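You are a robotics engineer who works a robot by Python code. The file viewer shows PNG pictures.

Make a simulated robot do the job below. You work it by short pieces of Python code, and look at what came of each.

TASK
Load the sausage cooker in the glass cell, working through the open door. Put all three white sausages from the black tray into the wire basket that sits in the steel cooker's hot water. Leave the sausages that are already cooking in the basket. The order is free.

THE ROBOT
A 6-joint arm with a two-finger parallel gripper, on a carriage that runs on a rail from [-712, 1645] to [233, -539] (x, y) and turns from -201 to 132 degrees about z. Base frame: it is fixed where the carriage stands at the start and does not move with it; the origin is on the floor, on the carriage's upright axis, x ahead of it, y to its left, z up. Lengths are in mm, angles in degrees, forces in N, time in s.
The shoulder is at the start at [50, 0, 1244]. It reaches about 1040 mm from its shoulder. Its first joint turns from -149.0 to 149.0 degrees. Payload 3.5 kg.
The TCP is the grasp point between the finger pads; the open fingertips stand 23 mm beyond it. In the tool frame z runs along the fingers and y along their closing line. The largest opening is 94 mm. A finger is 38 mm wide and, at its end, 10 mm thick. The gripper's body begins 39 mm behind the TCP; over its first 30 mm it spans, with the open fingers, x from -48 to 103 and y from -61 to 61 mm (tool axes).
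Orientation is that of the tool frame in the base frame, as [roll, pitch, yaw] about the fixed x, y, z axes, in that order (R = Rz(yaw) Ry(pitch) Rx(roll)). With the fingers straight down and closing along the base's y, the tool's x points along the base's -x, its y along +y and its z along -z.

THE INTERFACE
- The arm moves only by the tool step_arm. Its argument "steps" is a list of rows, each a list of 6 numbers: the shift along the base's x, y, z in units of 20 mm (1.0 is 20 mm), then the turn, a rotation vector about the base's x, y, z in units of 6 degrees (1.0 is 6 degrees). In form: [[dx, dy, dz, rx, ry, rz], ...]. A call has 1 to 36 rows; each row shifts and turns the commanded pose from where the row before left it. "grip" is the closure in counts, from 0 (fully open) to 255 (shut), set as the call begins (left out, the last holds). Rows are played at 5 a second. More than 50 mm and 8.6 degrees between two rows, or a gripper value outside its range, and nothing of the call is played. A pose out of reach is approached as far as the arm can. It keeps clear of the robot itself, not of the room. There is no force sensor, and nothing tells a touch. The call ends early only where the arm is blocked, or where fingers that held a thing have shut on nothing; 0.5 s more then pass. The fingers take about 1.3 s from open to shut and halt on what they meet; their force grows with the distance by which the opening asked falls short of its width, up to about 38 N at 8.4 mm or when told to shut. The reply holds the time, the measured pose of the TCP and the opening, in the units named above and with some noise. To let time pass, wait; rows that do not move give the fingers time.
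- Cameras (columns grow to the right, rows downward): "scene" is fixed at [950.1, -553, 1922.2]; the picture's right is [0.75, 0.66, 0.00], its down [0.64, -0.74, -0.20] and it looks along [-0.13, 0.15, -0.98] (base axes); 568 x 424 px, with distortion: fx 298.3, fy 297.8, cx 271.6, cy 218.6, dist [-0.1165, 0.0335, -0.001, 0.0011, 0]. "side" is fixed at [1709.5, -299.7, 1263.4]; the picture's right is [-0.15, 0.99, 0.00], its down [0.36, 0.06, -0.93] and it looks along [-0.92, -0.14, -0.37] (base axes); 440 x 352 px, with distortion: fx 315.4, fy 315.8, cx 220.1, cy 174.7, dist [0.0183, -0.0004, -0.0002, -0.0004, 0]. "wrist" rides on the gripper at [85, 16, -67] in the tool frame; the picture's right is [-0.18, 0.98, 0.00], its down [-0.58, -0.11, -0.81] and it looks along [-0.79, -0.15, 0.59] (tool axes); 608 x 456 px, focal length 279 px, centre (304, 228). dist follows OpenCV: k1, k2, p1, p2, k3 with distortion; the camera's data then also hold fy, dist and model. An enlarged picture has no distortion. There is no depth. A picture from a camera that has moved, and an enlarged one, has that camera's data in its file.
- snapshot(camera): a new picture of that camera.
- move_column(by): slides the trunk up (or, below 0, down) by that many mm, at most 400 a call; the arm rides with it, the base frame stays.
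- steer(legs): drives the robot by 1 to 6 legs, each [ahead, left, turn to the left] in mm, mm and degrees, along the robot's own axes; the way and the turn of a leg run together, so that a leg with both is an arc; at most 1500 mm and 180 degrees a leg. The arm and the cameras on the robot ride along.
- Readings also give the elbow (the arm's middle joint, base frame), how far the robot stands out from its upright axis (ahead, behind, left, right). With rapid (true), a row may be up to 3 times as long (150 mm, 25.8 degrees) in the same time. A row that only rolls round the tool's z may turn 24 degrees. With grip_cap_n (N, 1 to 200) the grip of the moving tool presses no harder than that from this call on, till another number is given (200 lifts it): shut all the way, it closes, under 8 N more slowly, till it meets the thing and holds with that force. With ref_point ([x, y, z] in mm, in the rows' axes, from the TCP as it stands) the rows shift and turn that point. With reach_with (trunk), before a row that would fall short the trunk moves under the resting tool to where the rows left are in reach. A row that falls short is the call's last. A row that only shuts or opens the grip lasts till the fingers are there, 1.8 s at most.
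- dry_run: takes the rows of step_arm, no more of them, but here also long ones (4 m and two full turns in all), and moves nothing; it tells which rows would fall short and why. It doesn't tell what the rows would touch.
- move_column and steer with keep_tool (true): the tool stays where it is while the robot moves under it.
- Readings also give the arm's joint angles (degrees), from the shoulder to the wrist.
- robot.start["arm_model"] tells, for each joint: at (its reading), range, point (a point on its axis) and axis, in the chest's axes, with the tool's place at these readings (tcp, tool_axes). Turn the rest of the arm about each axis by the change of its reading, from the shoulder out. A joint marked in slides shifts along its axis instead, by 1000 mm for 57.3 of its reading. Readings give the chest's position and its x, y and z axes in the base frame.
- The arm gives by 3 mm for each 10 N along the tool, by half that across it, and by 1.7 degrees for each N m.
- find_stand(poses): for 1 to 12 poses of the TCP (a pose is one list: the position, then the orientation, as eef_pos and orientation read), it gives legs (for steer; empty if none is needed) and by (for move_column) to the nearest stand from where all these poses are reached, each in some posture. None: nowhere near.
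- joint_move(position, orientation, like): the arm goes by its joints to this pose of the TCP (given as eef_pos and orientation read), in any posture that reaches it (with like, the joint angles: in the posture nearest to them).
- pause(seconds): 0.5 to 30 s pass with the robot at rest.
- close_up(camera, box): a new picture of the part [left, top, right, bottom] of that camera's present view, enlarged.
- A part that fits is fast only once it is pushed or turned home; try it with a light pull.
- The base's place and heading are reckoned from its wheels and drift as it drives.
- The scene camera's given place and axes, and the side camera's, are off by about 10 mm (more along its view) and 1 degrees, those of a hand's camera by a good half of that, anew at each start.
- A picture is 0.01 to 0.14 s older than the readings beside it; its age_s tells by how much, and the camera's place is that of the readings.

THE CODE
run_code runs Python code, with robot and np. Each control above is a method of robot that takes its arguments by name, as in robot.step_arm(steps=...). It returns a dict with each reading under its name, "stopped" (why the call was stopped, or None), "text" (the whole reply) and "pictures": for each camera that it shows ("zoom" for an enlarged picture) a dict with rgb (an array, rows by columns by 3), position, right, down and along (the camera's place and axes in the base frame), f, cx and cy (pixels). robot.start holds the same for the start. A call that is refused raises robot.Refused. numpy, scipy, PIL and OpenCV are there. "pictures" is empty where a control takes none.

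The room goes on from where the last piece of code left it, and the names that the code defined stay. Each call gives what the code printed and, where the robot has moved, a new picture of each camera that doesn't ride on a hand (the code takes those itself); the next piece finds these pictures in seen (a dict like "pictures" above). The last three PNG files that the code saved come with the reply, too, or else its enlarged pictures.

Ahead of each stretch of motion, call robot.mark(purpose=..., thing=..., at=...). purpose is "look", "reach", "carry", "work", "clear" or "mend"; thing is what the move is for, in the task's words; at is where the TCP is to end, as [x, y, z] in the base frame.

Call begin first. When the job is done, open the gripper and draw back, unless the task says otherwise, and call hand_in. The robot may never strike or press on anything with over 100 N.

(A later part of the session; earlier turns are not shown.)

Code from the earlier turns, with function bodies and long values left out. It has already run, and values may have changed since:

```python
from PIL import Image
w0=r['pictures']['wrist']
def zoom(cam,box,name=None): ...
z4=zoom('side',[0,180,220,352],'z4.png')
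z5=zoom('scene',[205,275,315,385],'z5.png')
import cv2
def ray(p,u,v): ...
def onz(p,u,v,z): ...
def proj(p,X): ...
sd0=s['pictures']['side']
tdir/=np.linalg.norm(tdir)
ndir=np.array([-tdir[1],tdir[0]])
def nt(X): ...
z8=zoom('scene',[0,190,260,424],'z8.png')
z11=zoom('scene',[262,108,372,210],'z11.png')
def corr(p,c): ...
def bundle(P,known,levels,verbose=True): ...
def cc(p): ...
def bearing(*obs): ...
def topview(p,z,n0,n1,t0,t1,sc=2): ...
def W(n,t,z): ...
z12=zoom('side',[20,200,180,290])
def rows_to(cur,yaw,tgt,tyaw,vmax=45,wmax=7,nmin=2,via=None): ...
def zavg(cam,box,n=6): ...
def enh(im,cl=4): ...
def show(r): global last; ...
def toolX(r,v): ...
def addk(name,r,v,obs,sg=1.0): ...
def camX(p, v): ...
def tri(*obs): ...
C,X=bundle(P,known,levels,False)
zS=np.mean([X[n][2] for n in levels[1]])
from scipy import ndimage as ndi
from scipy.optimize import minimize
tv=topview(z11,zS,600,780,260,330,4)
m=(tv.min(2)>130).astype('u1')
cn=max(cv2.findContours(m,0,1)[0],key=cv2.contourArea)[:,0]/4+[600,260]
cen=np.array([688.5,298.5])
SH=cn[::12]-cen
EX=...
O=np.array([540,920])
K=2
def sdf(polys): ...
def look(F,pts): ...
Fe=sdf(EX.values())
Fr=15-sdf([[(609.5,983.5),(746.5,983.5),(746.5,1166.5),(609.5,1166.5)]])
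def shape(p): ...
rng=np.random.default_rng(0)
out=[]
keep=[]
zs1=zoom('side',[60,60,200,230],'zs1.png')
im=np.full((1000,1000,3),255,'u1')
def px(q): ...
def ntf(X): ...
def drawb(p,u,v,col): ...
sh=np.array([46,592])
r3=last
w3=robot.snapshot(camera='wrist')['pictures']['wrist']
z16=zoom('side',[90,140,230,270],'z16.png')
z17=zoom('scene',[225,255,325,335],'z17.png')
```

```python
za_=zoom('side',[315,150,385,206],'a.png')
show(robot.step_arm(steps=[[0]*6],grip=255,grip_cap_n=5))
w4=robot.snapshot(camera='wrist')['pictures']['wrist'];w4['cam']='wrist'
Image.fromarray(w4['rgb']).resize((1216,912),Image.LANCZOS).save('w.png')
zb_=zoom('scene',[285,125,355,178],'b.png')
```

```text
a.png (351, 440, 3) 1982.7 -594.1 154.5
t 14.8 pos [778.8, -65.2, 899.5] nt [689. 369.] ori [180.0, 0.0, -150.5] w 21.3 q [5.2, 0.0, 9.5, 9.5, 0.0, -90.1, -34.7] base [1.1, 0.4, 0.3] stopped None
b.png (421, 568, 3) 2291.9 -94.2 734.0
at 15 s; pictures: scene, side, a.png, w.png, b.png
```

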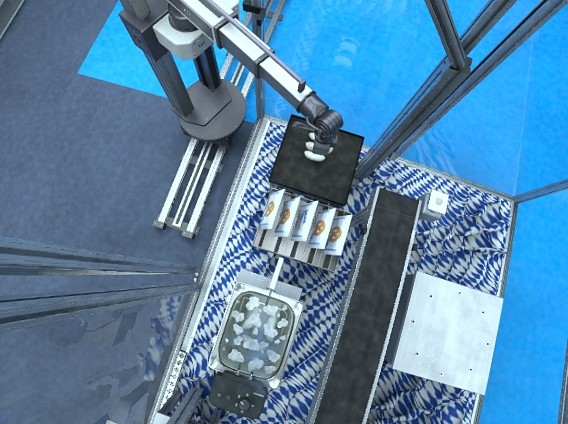

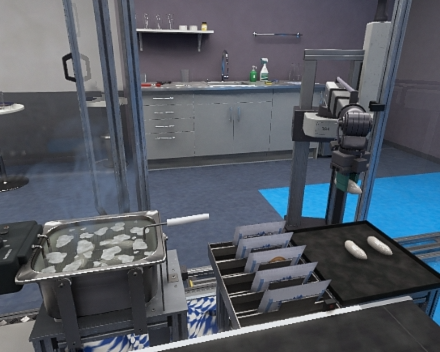

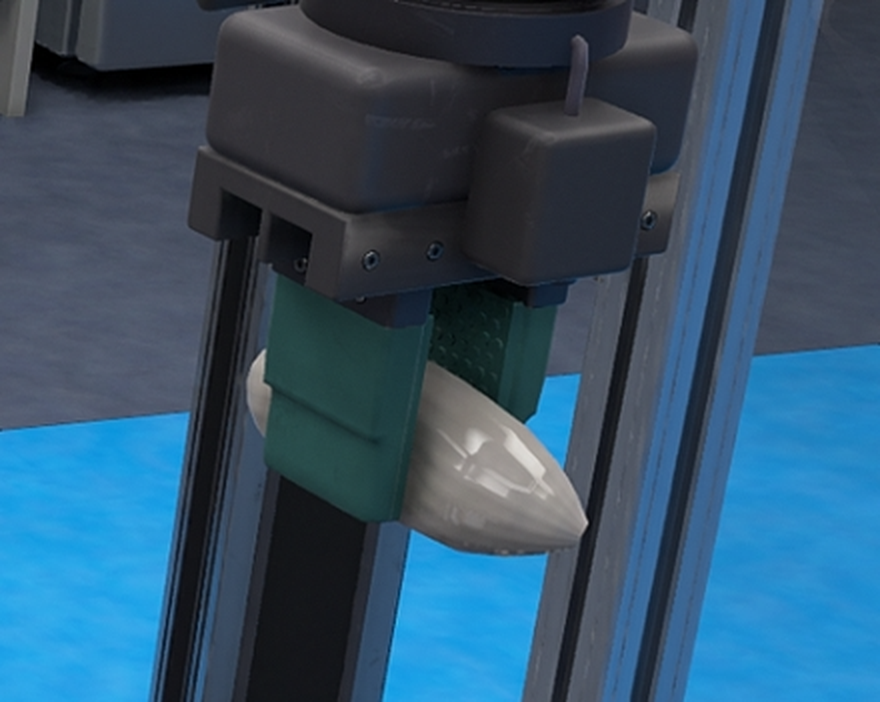

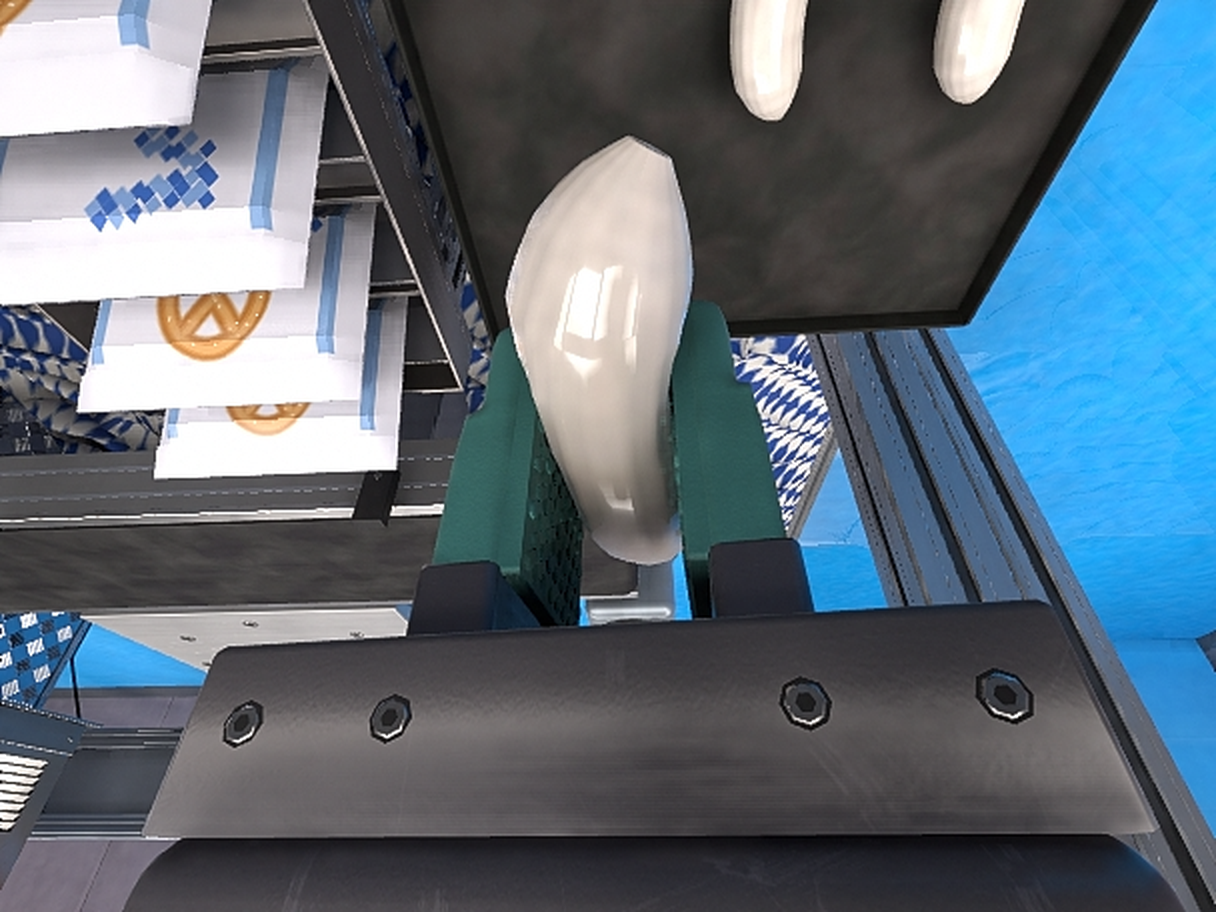

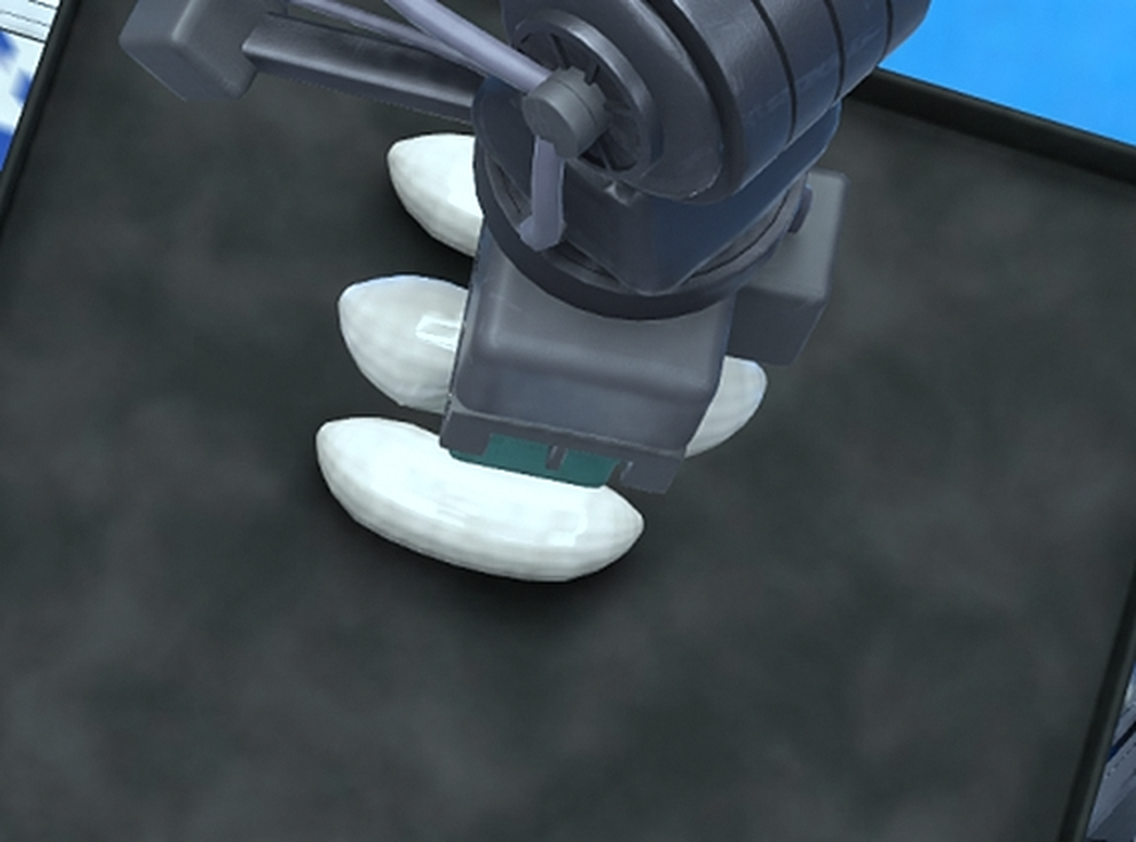

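```python
show(robot.steer(legs=[[float(575*tdir[0]),float(575*tdir[1]),0]]))
print(last['text'])
r5=last
w5=robot.snapshot(camera='wrist')['pictures']['wrist'];w5['cam']='wrist'
Image.fromarray(w5['rgb']).resize((1216,912),Image.LANCZOS).save('w.png')
z16=zoom('side',[100,150,220,246],'z16.png');z16['cam']='side'
z17=zoom('scene',[225,255,325,335],'z17.png');z17['cam']='scene'
```

```text
t 18.2 pos [1008.3, -601.3, 899.1] nt [687. 952.] ori [180.0, 0.0, -150.7] w 21.1 q [5.2, 0.0, 9.5, 9.5, 0.0, -90.1, -34.7] base [229.7, -534.3, -0.2] stopped None
time_s: 18.2
eef_pos: [1008.3, -601.3, 899.1]
orientation: [180.0, 0.0, -150.7]
width: 21.1
joint angles: [5.2, 0.0, 9.5, 9.5, 0.0, -90.1, -34.7]
elbow: [910.3, -588.7, 1070.6]
trunk travel left (down, up): [-596.0, 374.0]
robot x, y, heading: [229.7, -534.3, -0.2]
stands out: [828.0, 1145.0, 2415.0, 248.0]
chest position: [229.8, -532.4, 1070.7]
chest axes: [[1.0, -0.003, 0.0001], [0.003, 1.0, -0.0001], [-0.0001, 0.0001, 1.0]]
z16.png (351, 440, 3) 1154.0 439.1 90.1
z17.png (421, 568, 3) 1520.2 266.4 -186.4
at 18 s; pictures: scene, side, w.png, z16.png, z17.png
```

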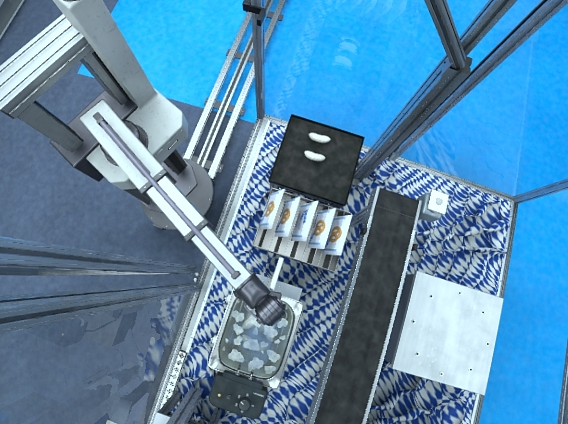

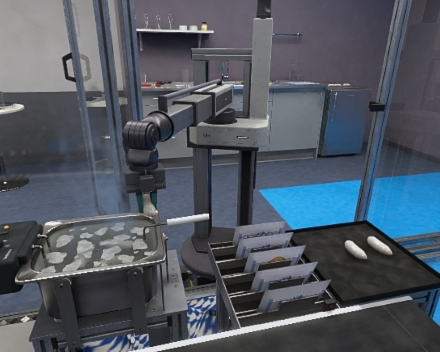

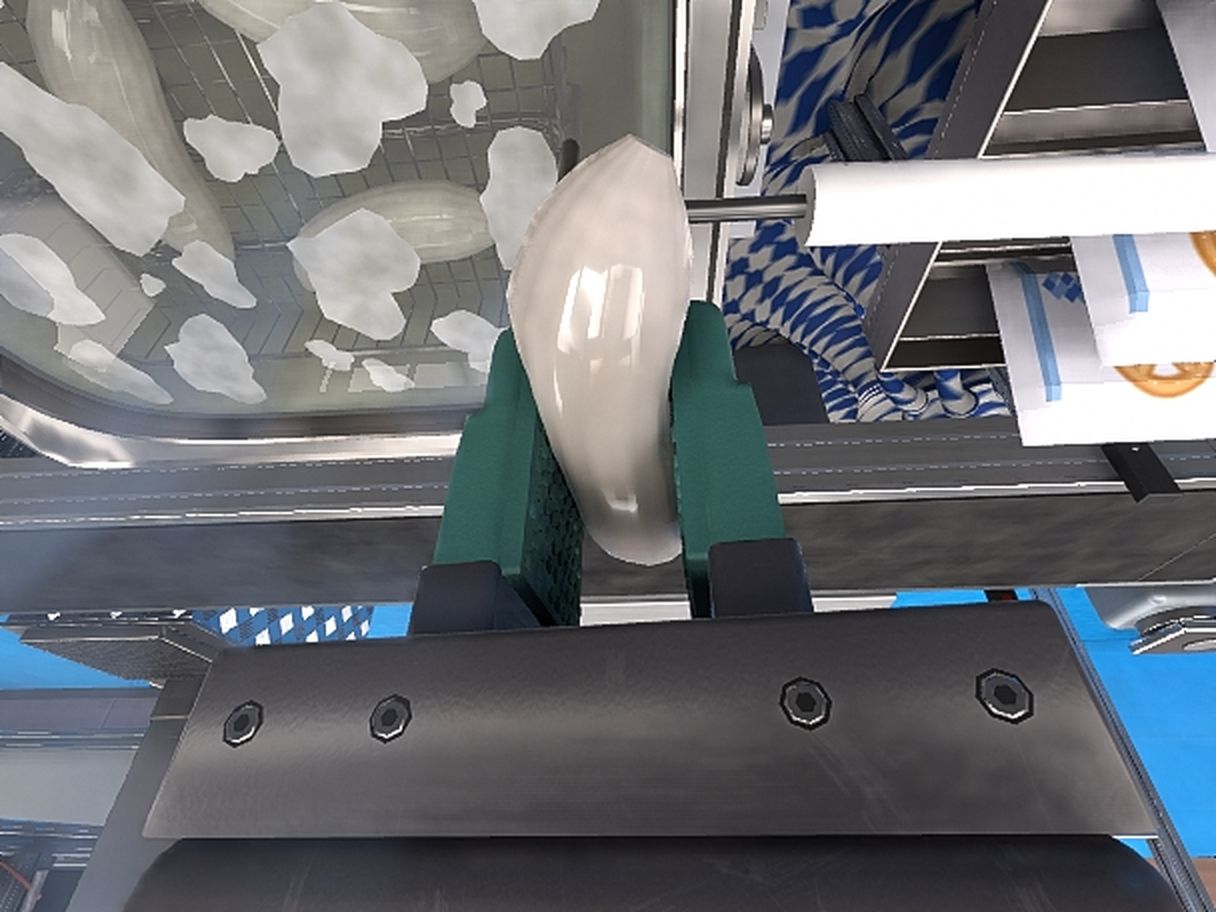

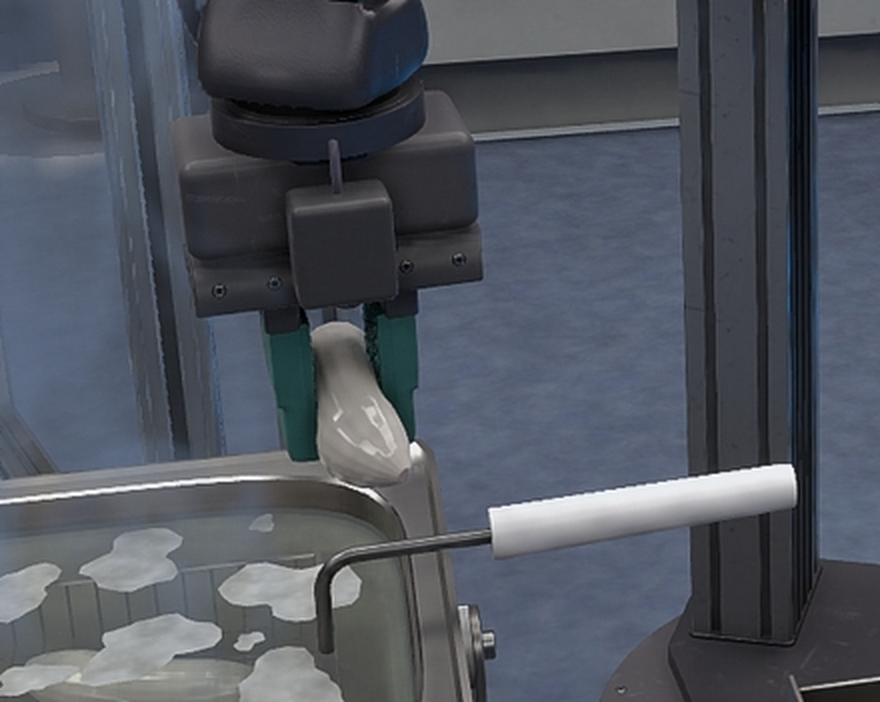

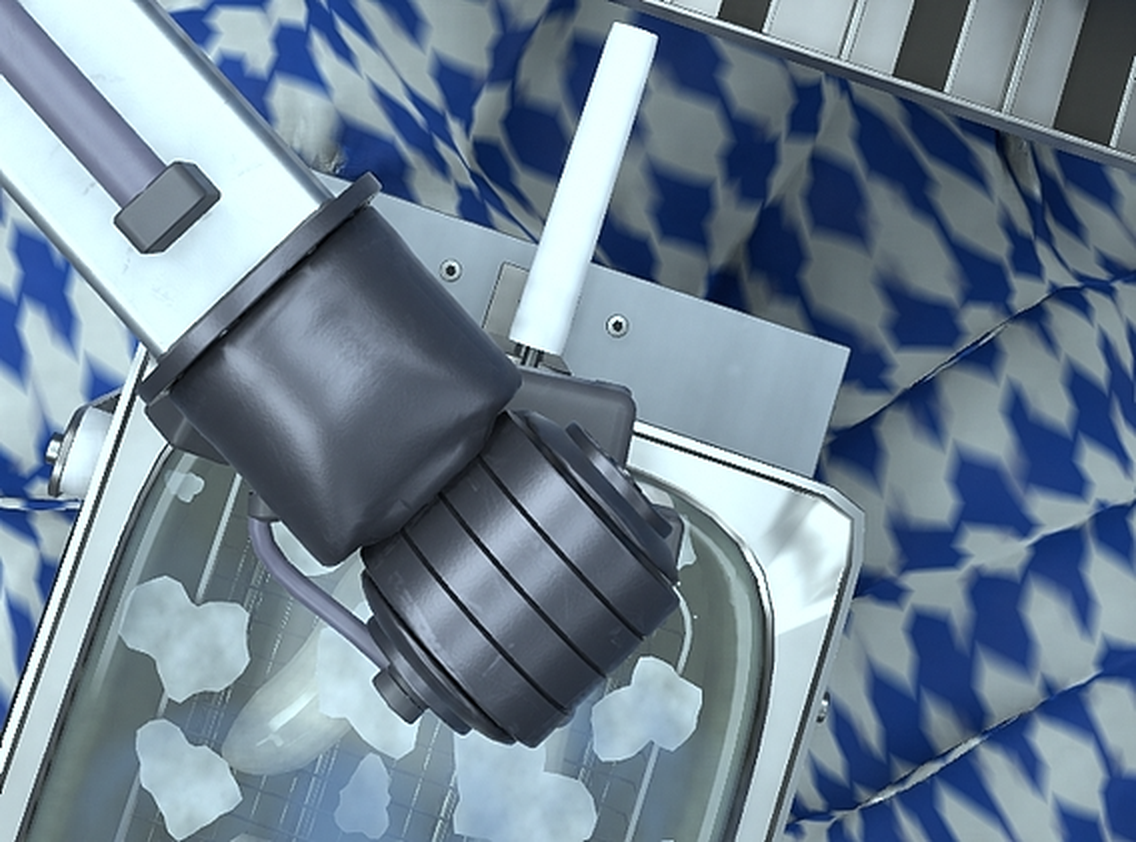

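```python
def overlay(w,z,ref,box=(560,820,930,1230),sc=3.5,off=(0,0)):
    a=topview(w,z,*box,sc)
    q=dict(cc(ref));q.pop('cam');q['position']=q['position']+W(off[0],off[1],0)
    b=topview(q,z,*box,sc)
    e=cv2.Canny(cv2.GaussianBlur(cv2.cvtColor(b,cv2.COLOR_RGB2GRAY),(0,0),1.5),30,70)
    a=a.copy();a[e>0]=(255,0,0);return a
Image.fromarray(overlay(w5,780.5,z5)).save('ov.png')
for a,b in [((573,261),(468,103)),((588,575),(152,285)),((736,465),(387,375)),((698,493),(330,355))]:
    X_=onz(cc(z5),a[0]/2,a[1]/2,780.5);Y_=onz(cc(w5),b[0]/2,b[1]/2,780.5);print(ntf(X_).round(1),ntf(Y_).round(1))
for n,b in [('b5R',(1023,445)),('b4R',(1101,367))]:
    print(ntf(X[n]).round(1),ntf(onz(cc(w5),b[0]/2,b[1]/2,X[n][2])).round(1))
for n,b in [('b5R',(154,478)),('b4R',(78,412)),('b5L',(398,470)),('b4L',(360,400))]:
    print('w3',ntf(X[n]).round(1),ntf(onz(cc(w3),b[0]/2,b[1]/2,X[n][2])).round(1))
for v in ([-19,-20.5,23],[-19,-10.5,23],[-19,20.5,23]): print(proj(cc(z16),toolX(r5,v))*2)
za_['cam']='side'
for v in ([-19,-20.5,23],[-19,-10.5,23],[19,-20.5,23]): print(proj(cc(za_),toolX(r3,v))*2)
print(w5['position'],toolX(r5,[85,16,-67]))
```

```text
[664.  993.1] [666.4 992.4]
[ 717.  1130.5] [ 720.1 1130.4]
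[ 770.7 1060.3] [ 773.7 1059.5]
[ 756.8 1078.4] [ 760.  1079.5]
[899.  704.2] [900.7 702.4]
[829.6 699.2] [832.1 696.5]
w3 [899.  704.2] [901.3 703.6]
w3 [829.6 699.2] [831.7 698.8]
w3 [900.1 532.2] [902.8 529.6]
w3 [829.6 527.5] [832.5 525.7]
[290.6768348  462.13942429]
[320.36914867 457.54409874]
[410.89521388 443.53384874]
[377.0101773  518.64320857]
[411.59507865 512.78391374]
[268.08315164 456.67309321]
[ 925.3 -628.9  965.2] [ 926.34399262 -628.94440004  966.1       ]
at 18 s; pictures: ov.png
```

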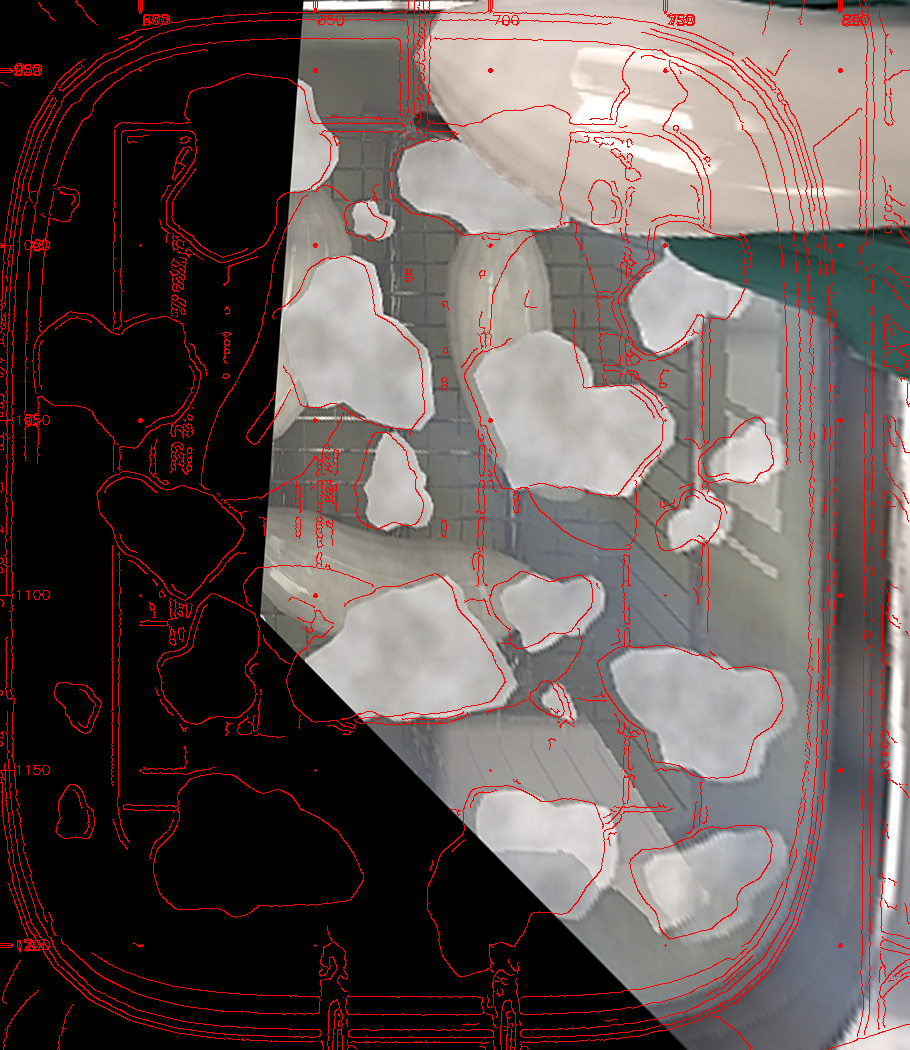

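```python
for uv in [(180,632),(215,630),(228,541),(256,538)]: print('tube at water',ntf(onz(cc(z12),uv[0]/3,uv[1]/3,780.5)).round(1))
for a,b in [((305,720),(165,187)),((590,822),(103,310))]:
    X_=tri((cc(z5),a[0]/2,a[1]/2),(cc(z4),b[0]/2,b[1]/2));print('box',X_,nt(X_[0]))
def go(n,t,yaw,grip=None,via=None,**kw):
    p=np.array(last['eef_pos']);tg=W(n,t,p[2])
    rows=np.array(rows_to(p,last['orientation'][2],tg,yaw,via=None if via is None else W(*via,p[2]),**kw)).tolist()
    d=robot.dry_run(steps=rows)['text']
    if 'every row' not in d: raise Exception(d)
    show(robot.step_arm(steps=rows,**({} if grip is None else {'grip':grip})))
go(709,1159,-150.6,vmax=40)
r6=last
w6=robot.snapshot(camera='wrist')['pictures']['wrist'];w6['cam']='wrist'
Image.fromarray(w6['rgb']).resize((1216,912),Image.LANCZOS).save('w.png')
Image.fromarray(overlay(w6,780.5,z5,box=(600,820,1050,1280),sc=4)).save('ov.png')
z18=zoom('side',[10,180,130,276],'z16.png');z18['cam']='side'
```

```text
tube at water [ 702.4 1209.1]
tube at water [ 703.8 1199.3]
tube at water [ 655.3 1206.6]
tube at water [ 655.7 1198.5]
box (array([1044.8, -879.9,  820.9]), [1.9, 1.9]) [ 609. 1222.]
box (array([1172.5, -824.5,  821.8]), [0.7, 0.7]) [ 749. 1222.]
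t 20.6 pos [1111.0, -781.7, 898.7] nt [ 709. 1159.] ori [179.9, 0.0, -150.7] w 21.1 q [16.6, 0.0, 13.4, 13.4, 0.0, -90.1, -46.0] base [229.9, -534.7, -0.2] stopped None
z16.png (351, 440, 3) 1156.8 766.4 -19.3
at 21 s; pictures: scene, side, w.png, ov.png, z16.png
```

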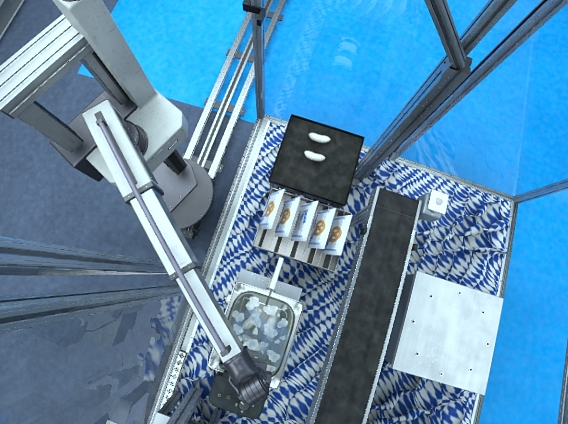

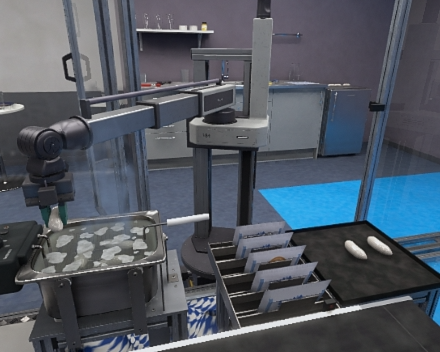

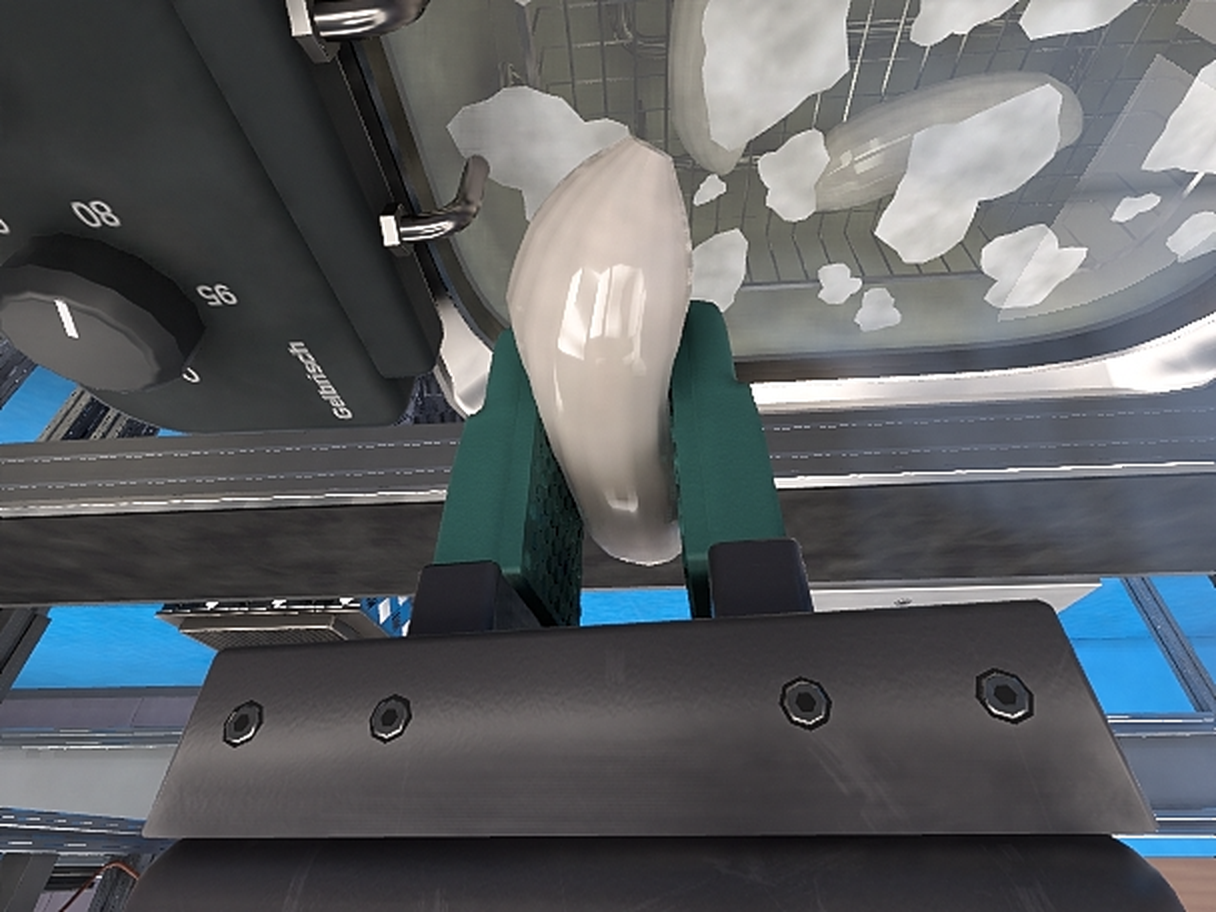

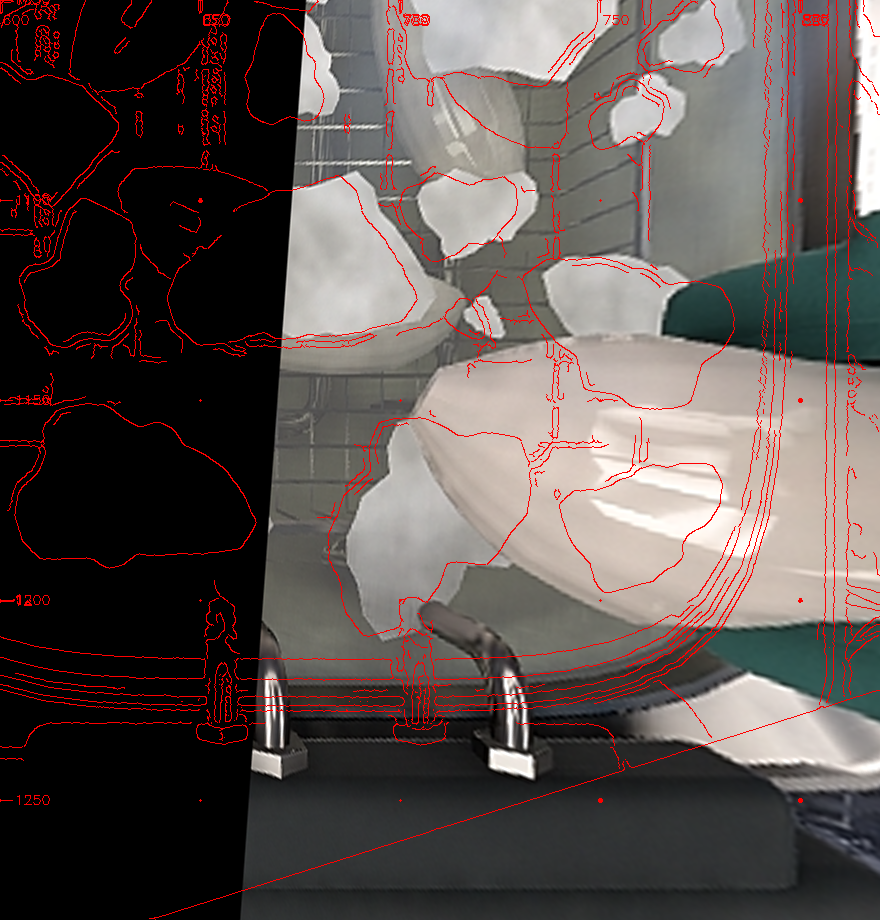

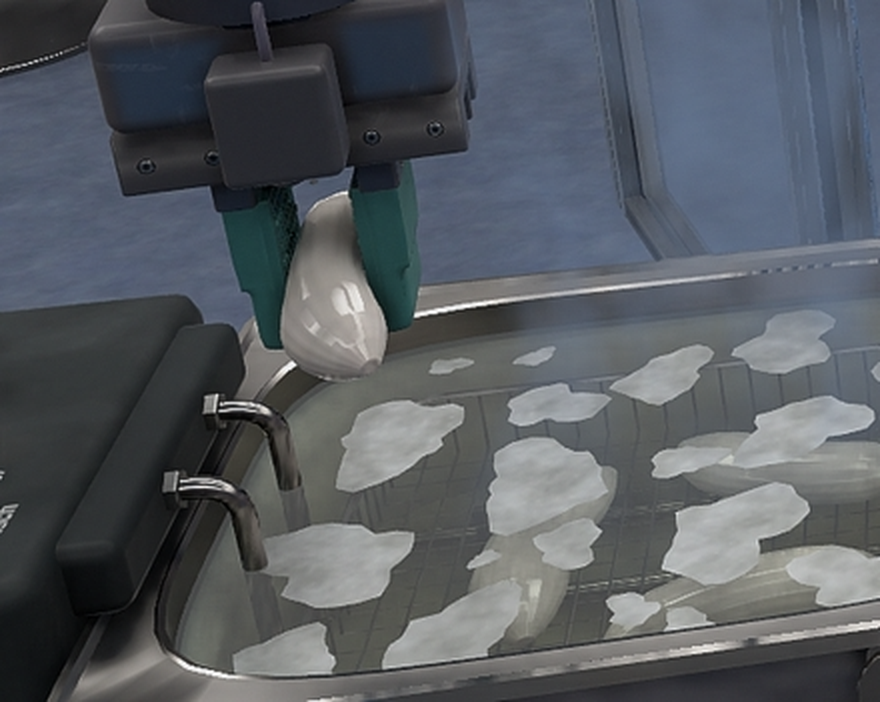

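```python
for v in ([-19,-20.5,23],[-19,20.5,23]): print(proj(cc(z18),toolX(r6,v))*2)
def cnt(w): return int(round((94.2-w)/94.2*255))
show(robot.move_column(by=round(810-last['eef_pos'][2],1)))
z19=zoom('side',[10,200,130,296],'a.png');z19['cam']='side'
robot.mark(purpose='clear',thing='first white sausage in the wire basket',at=W(709,1159,885).round(1).tolist())
show(robot.step_arm(steps=[[0]*6],grip=cnt(45)))
import time;time.sleep(0.6)
w7=robot.snapshot(camera='wrist')['pictures']['wrist'];w7['cam']='wrist'
Image.fromarray(w7['rgb']).resize((1216,912),Image.LANCZOS).save('w.png')
z20=zoom('side',[10,200,130,296],'b.png');z20['cam']='side'
```

```text
[265.69405689 352.16819977]
[409.56652148 329.64217757]
t 21.9 pos [1110.8, -783.0, 809.6] nt [ 709. 1160.] ori [180.0, -0.1, -150.7] w 21.1 q [16.6, 0.0, 13.4, 13.4, 0.0, -90.1, -46.0] base [229.9, -534.7, -0.2] stopped None
a.png (351, 440, 3) 1157.8 766.7 -92.2
t 22.8 pos [1111.5, -782.2, 810.1] nt [ 709. 1159.] ori [180.0, 0.0, -150.7] w 45.1 q [16.6, 0.0, 13.4, 13.4, 0.0, -90.1, -46.0] base [229.9, -534.7, -0.2] stopped None
b.png (351, 440, 3) 1157.8 766.7 -92.2
at 23 s; pictures: scene, side, a.png, w.png, b.png
```

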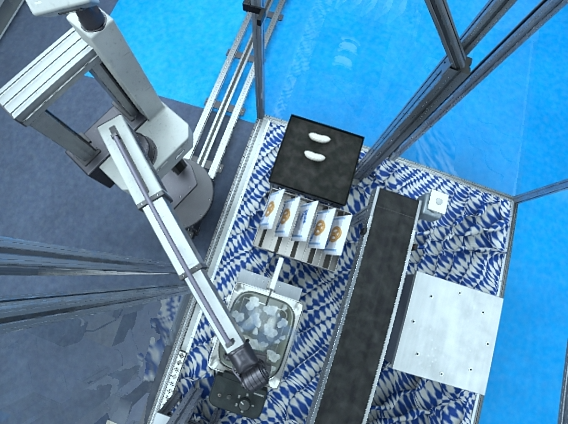

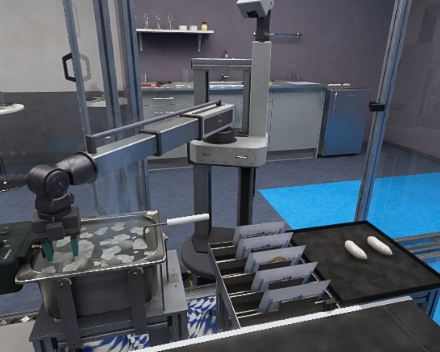

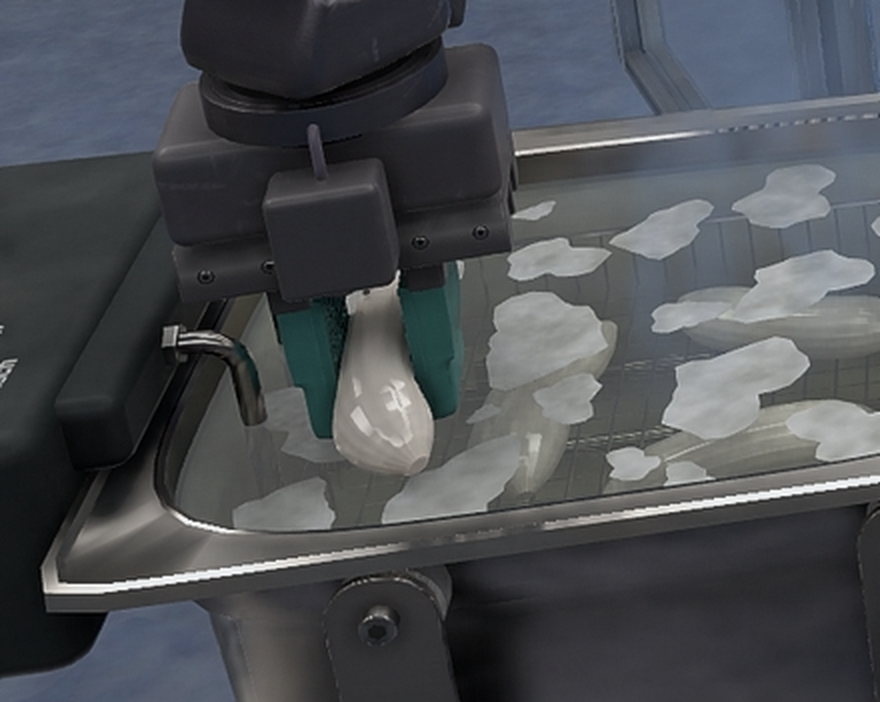

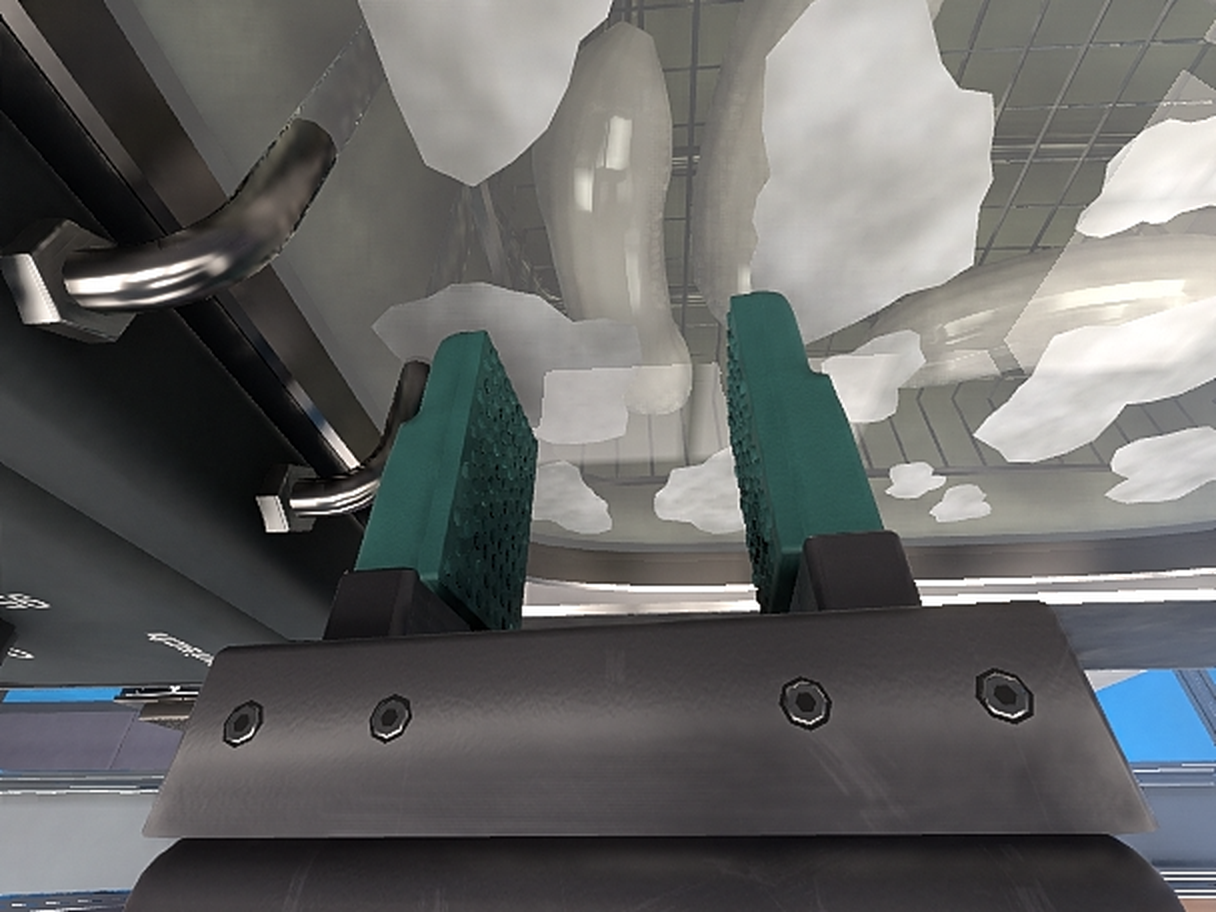

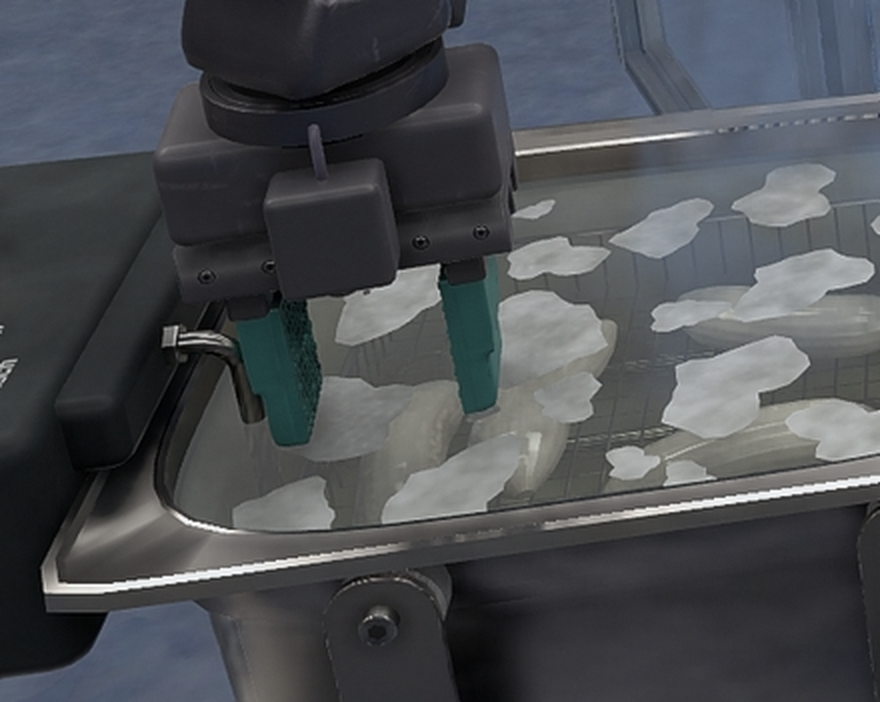

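```python
show(robot.move_column(by=75))
robot.mark(purpose='reach',thing='second white sausage on the black tray',at=W(689.5,298.5,659).round(1).tolist())
go(689.5,298.5,-155.4,grip=cnt(62),vmax=48)
r8=last
w8=robot.snapshot(camera='wrist')['pictures']['wrist'];w8['cam']='wrist'
Image.fromarray(overlay(w8,zS,z11,box=(620,900,110,480),sc=2.5)).save('ov.png')
z21=zavg('scene',[215,285,305,375],3);z21e=dict(z21);z21e['rgb']=enh(z21['rgb'],3)
Image.fromarray(topview(z21e,757,560,800,940,1220,4)).save('tv.png')
z22=zoom('side',[20,210,120,290],'b.png');z22['cam']='side'
```

```text
t 24.2 pos [1110.4, -782.7, 885.9] nt [ 708. 1159.] ori [180.0, -0.1, -150.7] w 45.1 q [16.6, 0.0, 13.4, 13.4, 0.0, -90.1, -46.0] base [229.9, -534.7, -0.2] stopped None
t 30.2 pos [753.8, 0.3, 885.9] nt [692. 299.] ori [-179.8, -0.2, -155.2] w 62.4 q [-48.6, 0.0, 9.0, 9.0, -0.1, -90.1, 23.6] base [229.9, -534.7, -0.2] stopped None
b.png (351, 440, 3) 1388.7 876.2 -154.2
at 30 s; pictures: scene, side, ov.png, tv.png, b.png
```

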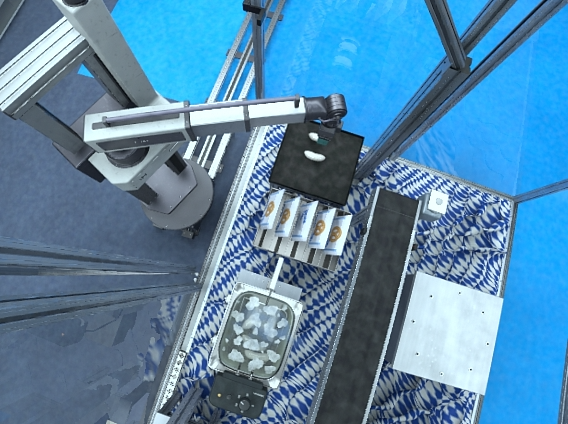

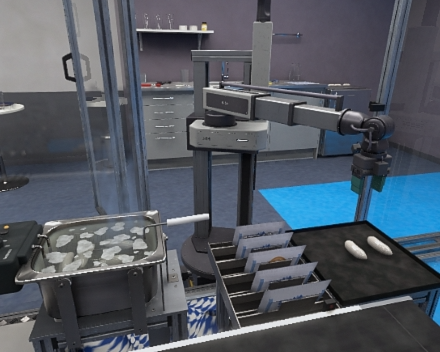

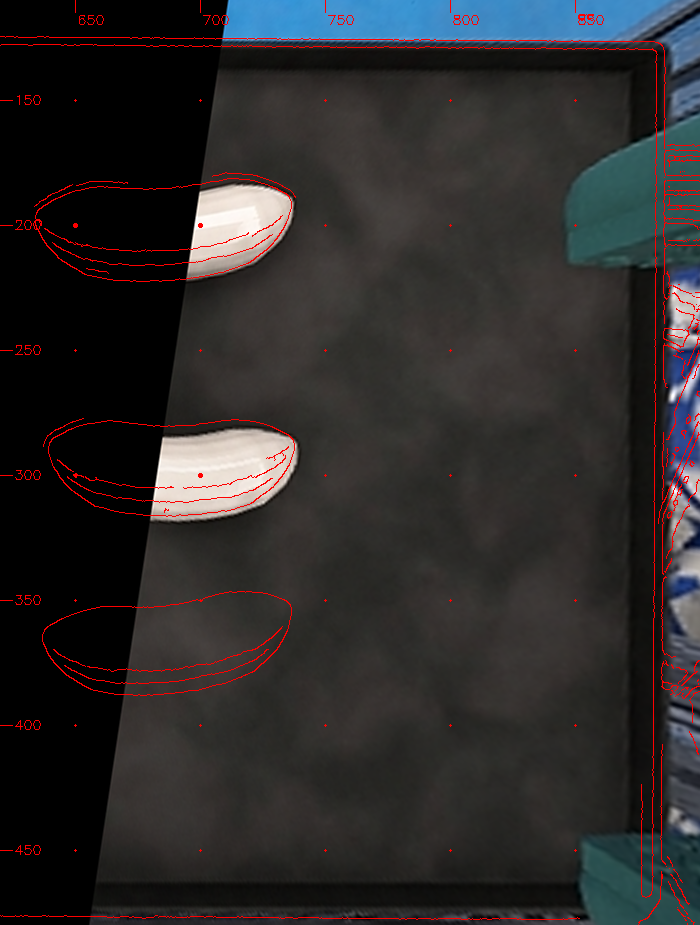

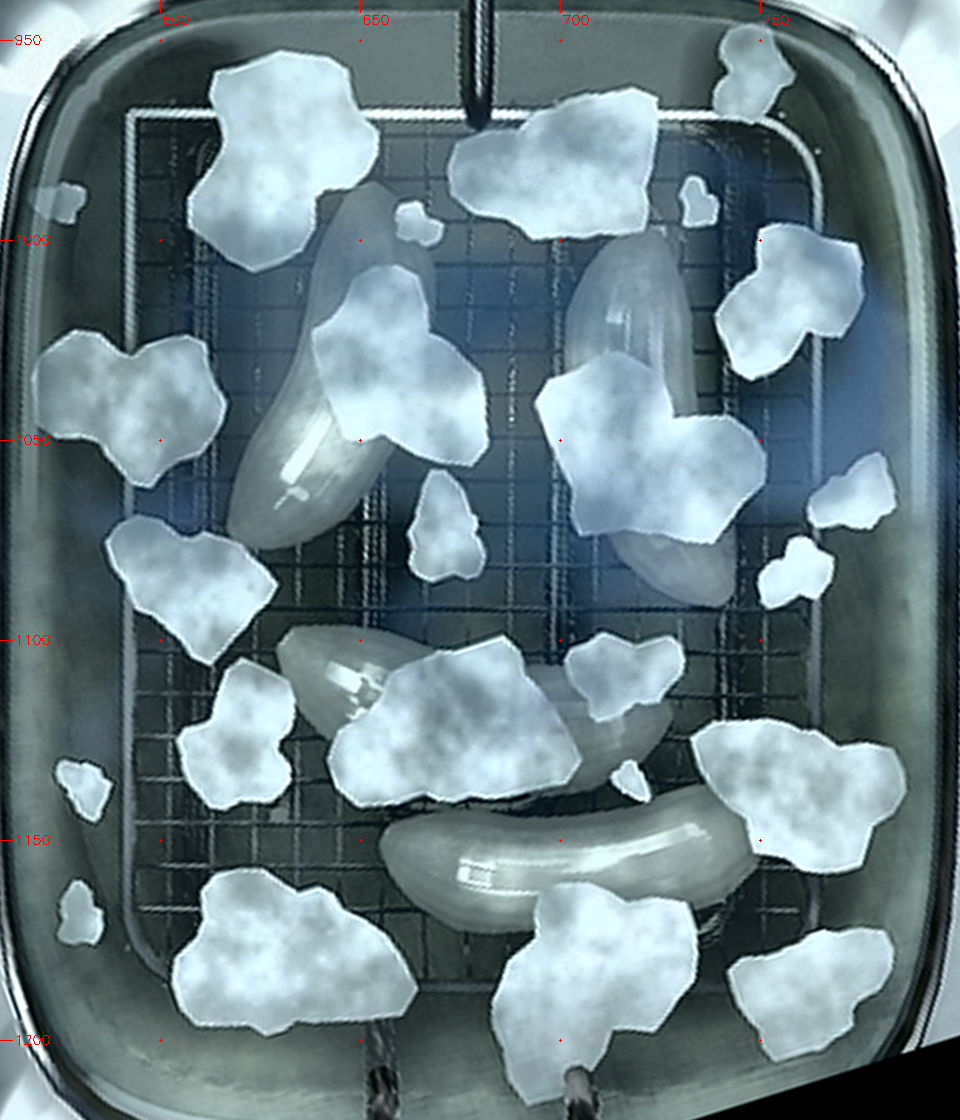

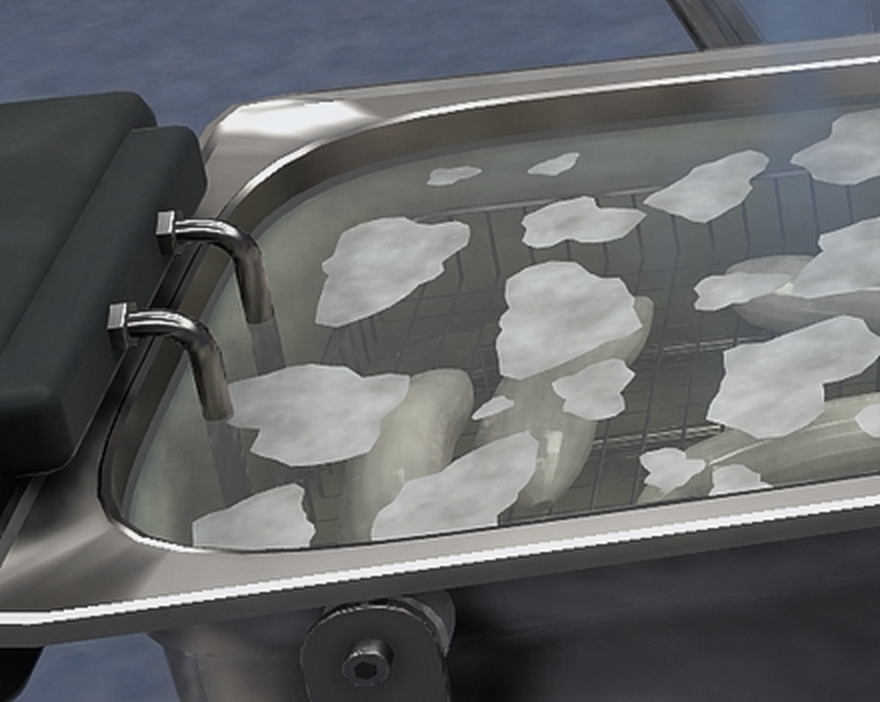

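```python
show(robot.move_column(by=round(659-last['eef_pos'][2],1)))
show(robot.step_arm(steps=[[0]*6],grip=255,grip_cap_n=4))
w9=robot.snapshot(camera='wrist')['pictures']['wrist'];w9['cam']='wrist'
Image.fromarray(w9['rgb']).resize((1216,912),Image.LANCZOS).save('w.png')
```

```text
t 33.1 pos [752.3, 0.4, 657.0] nt [691. 298.] ori [-179.8, -0.2, -155.2] w 62.4 q [-48.6, 0.0, 8.9, 8.9, -0.1, -90.1, 23.6] base [229.9, -534.7, -0.2] stopped None
t 35.9 pos [752.5, 0.2, 658.7] nt [691. 299.] ori [-179.8, -0.2, -155.2] w 27.0 q [-48.7, 0.0, 8.9, 8.9, -0.1, -90.2, 23.7] base [229.9, -534.7, -0.2] stopped None
at 36 s; pictures: scene, side, w.png
```

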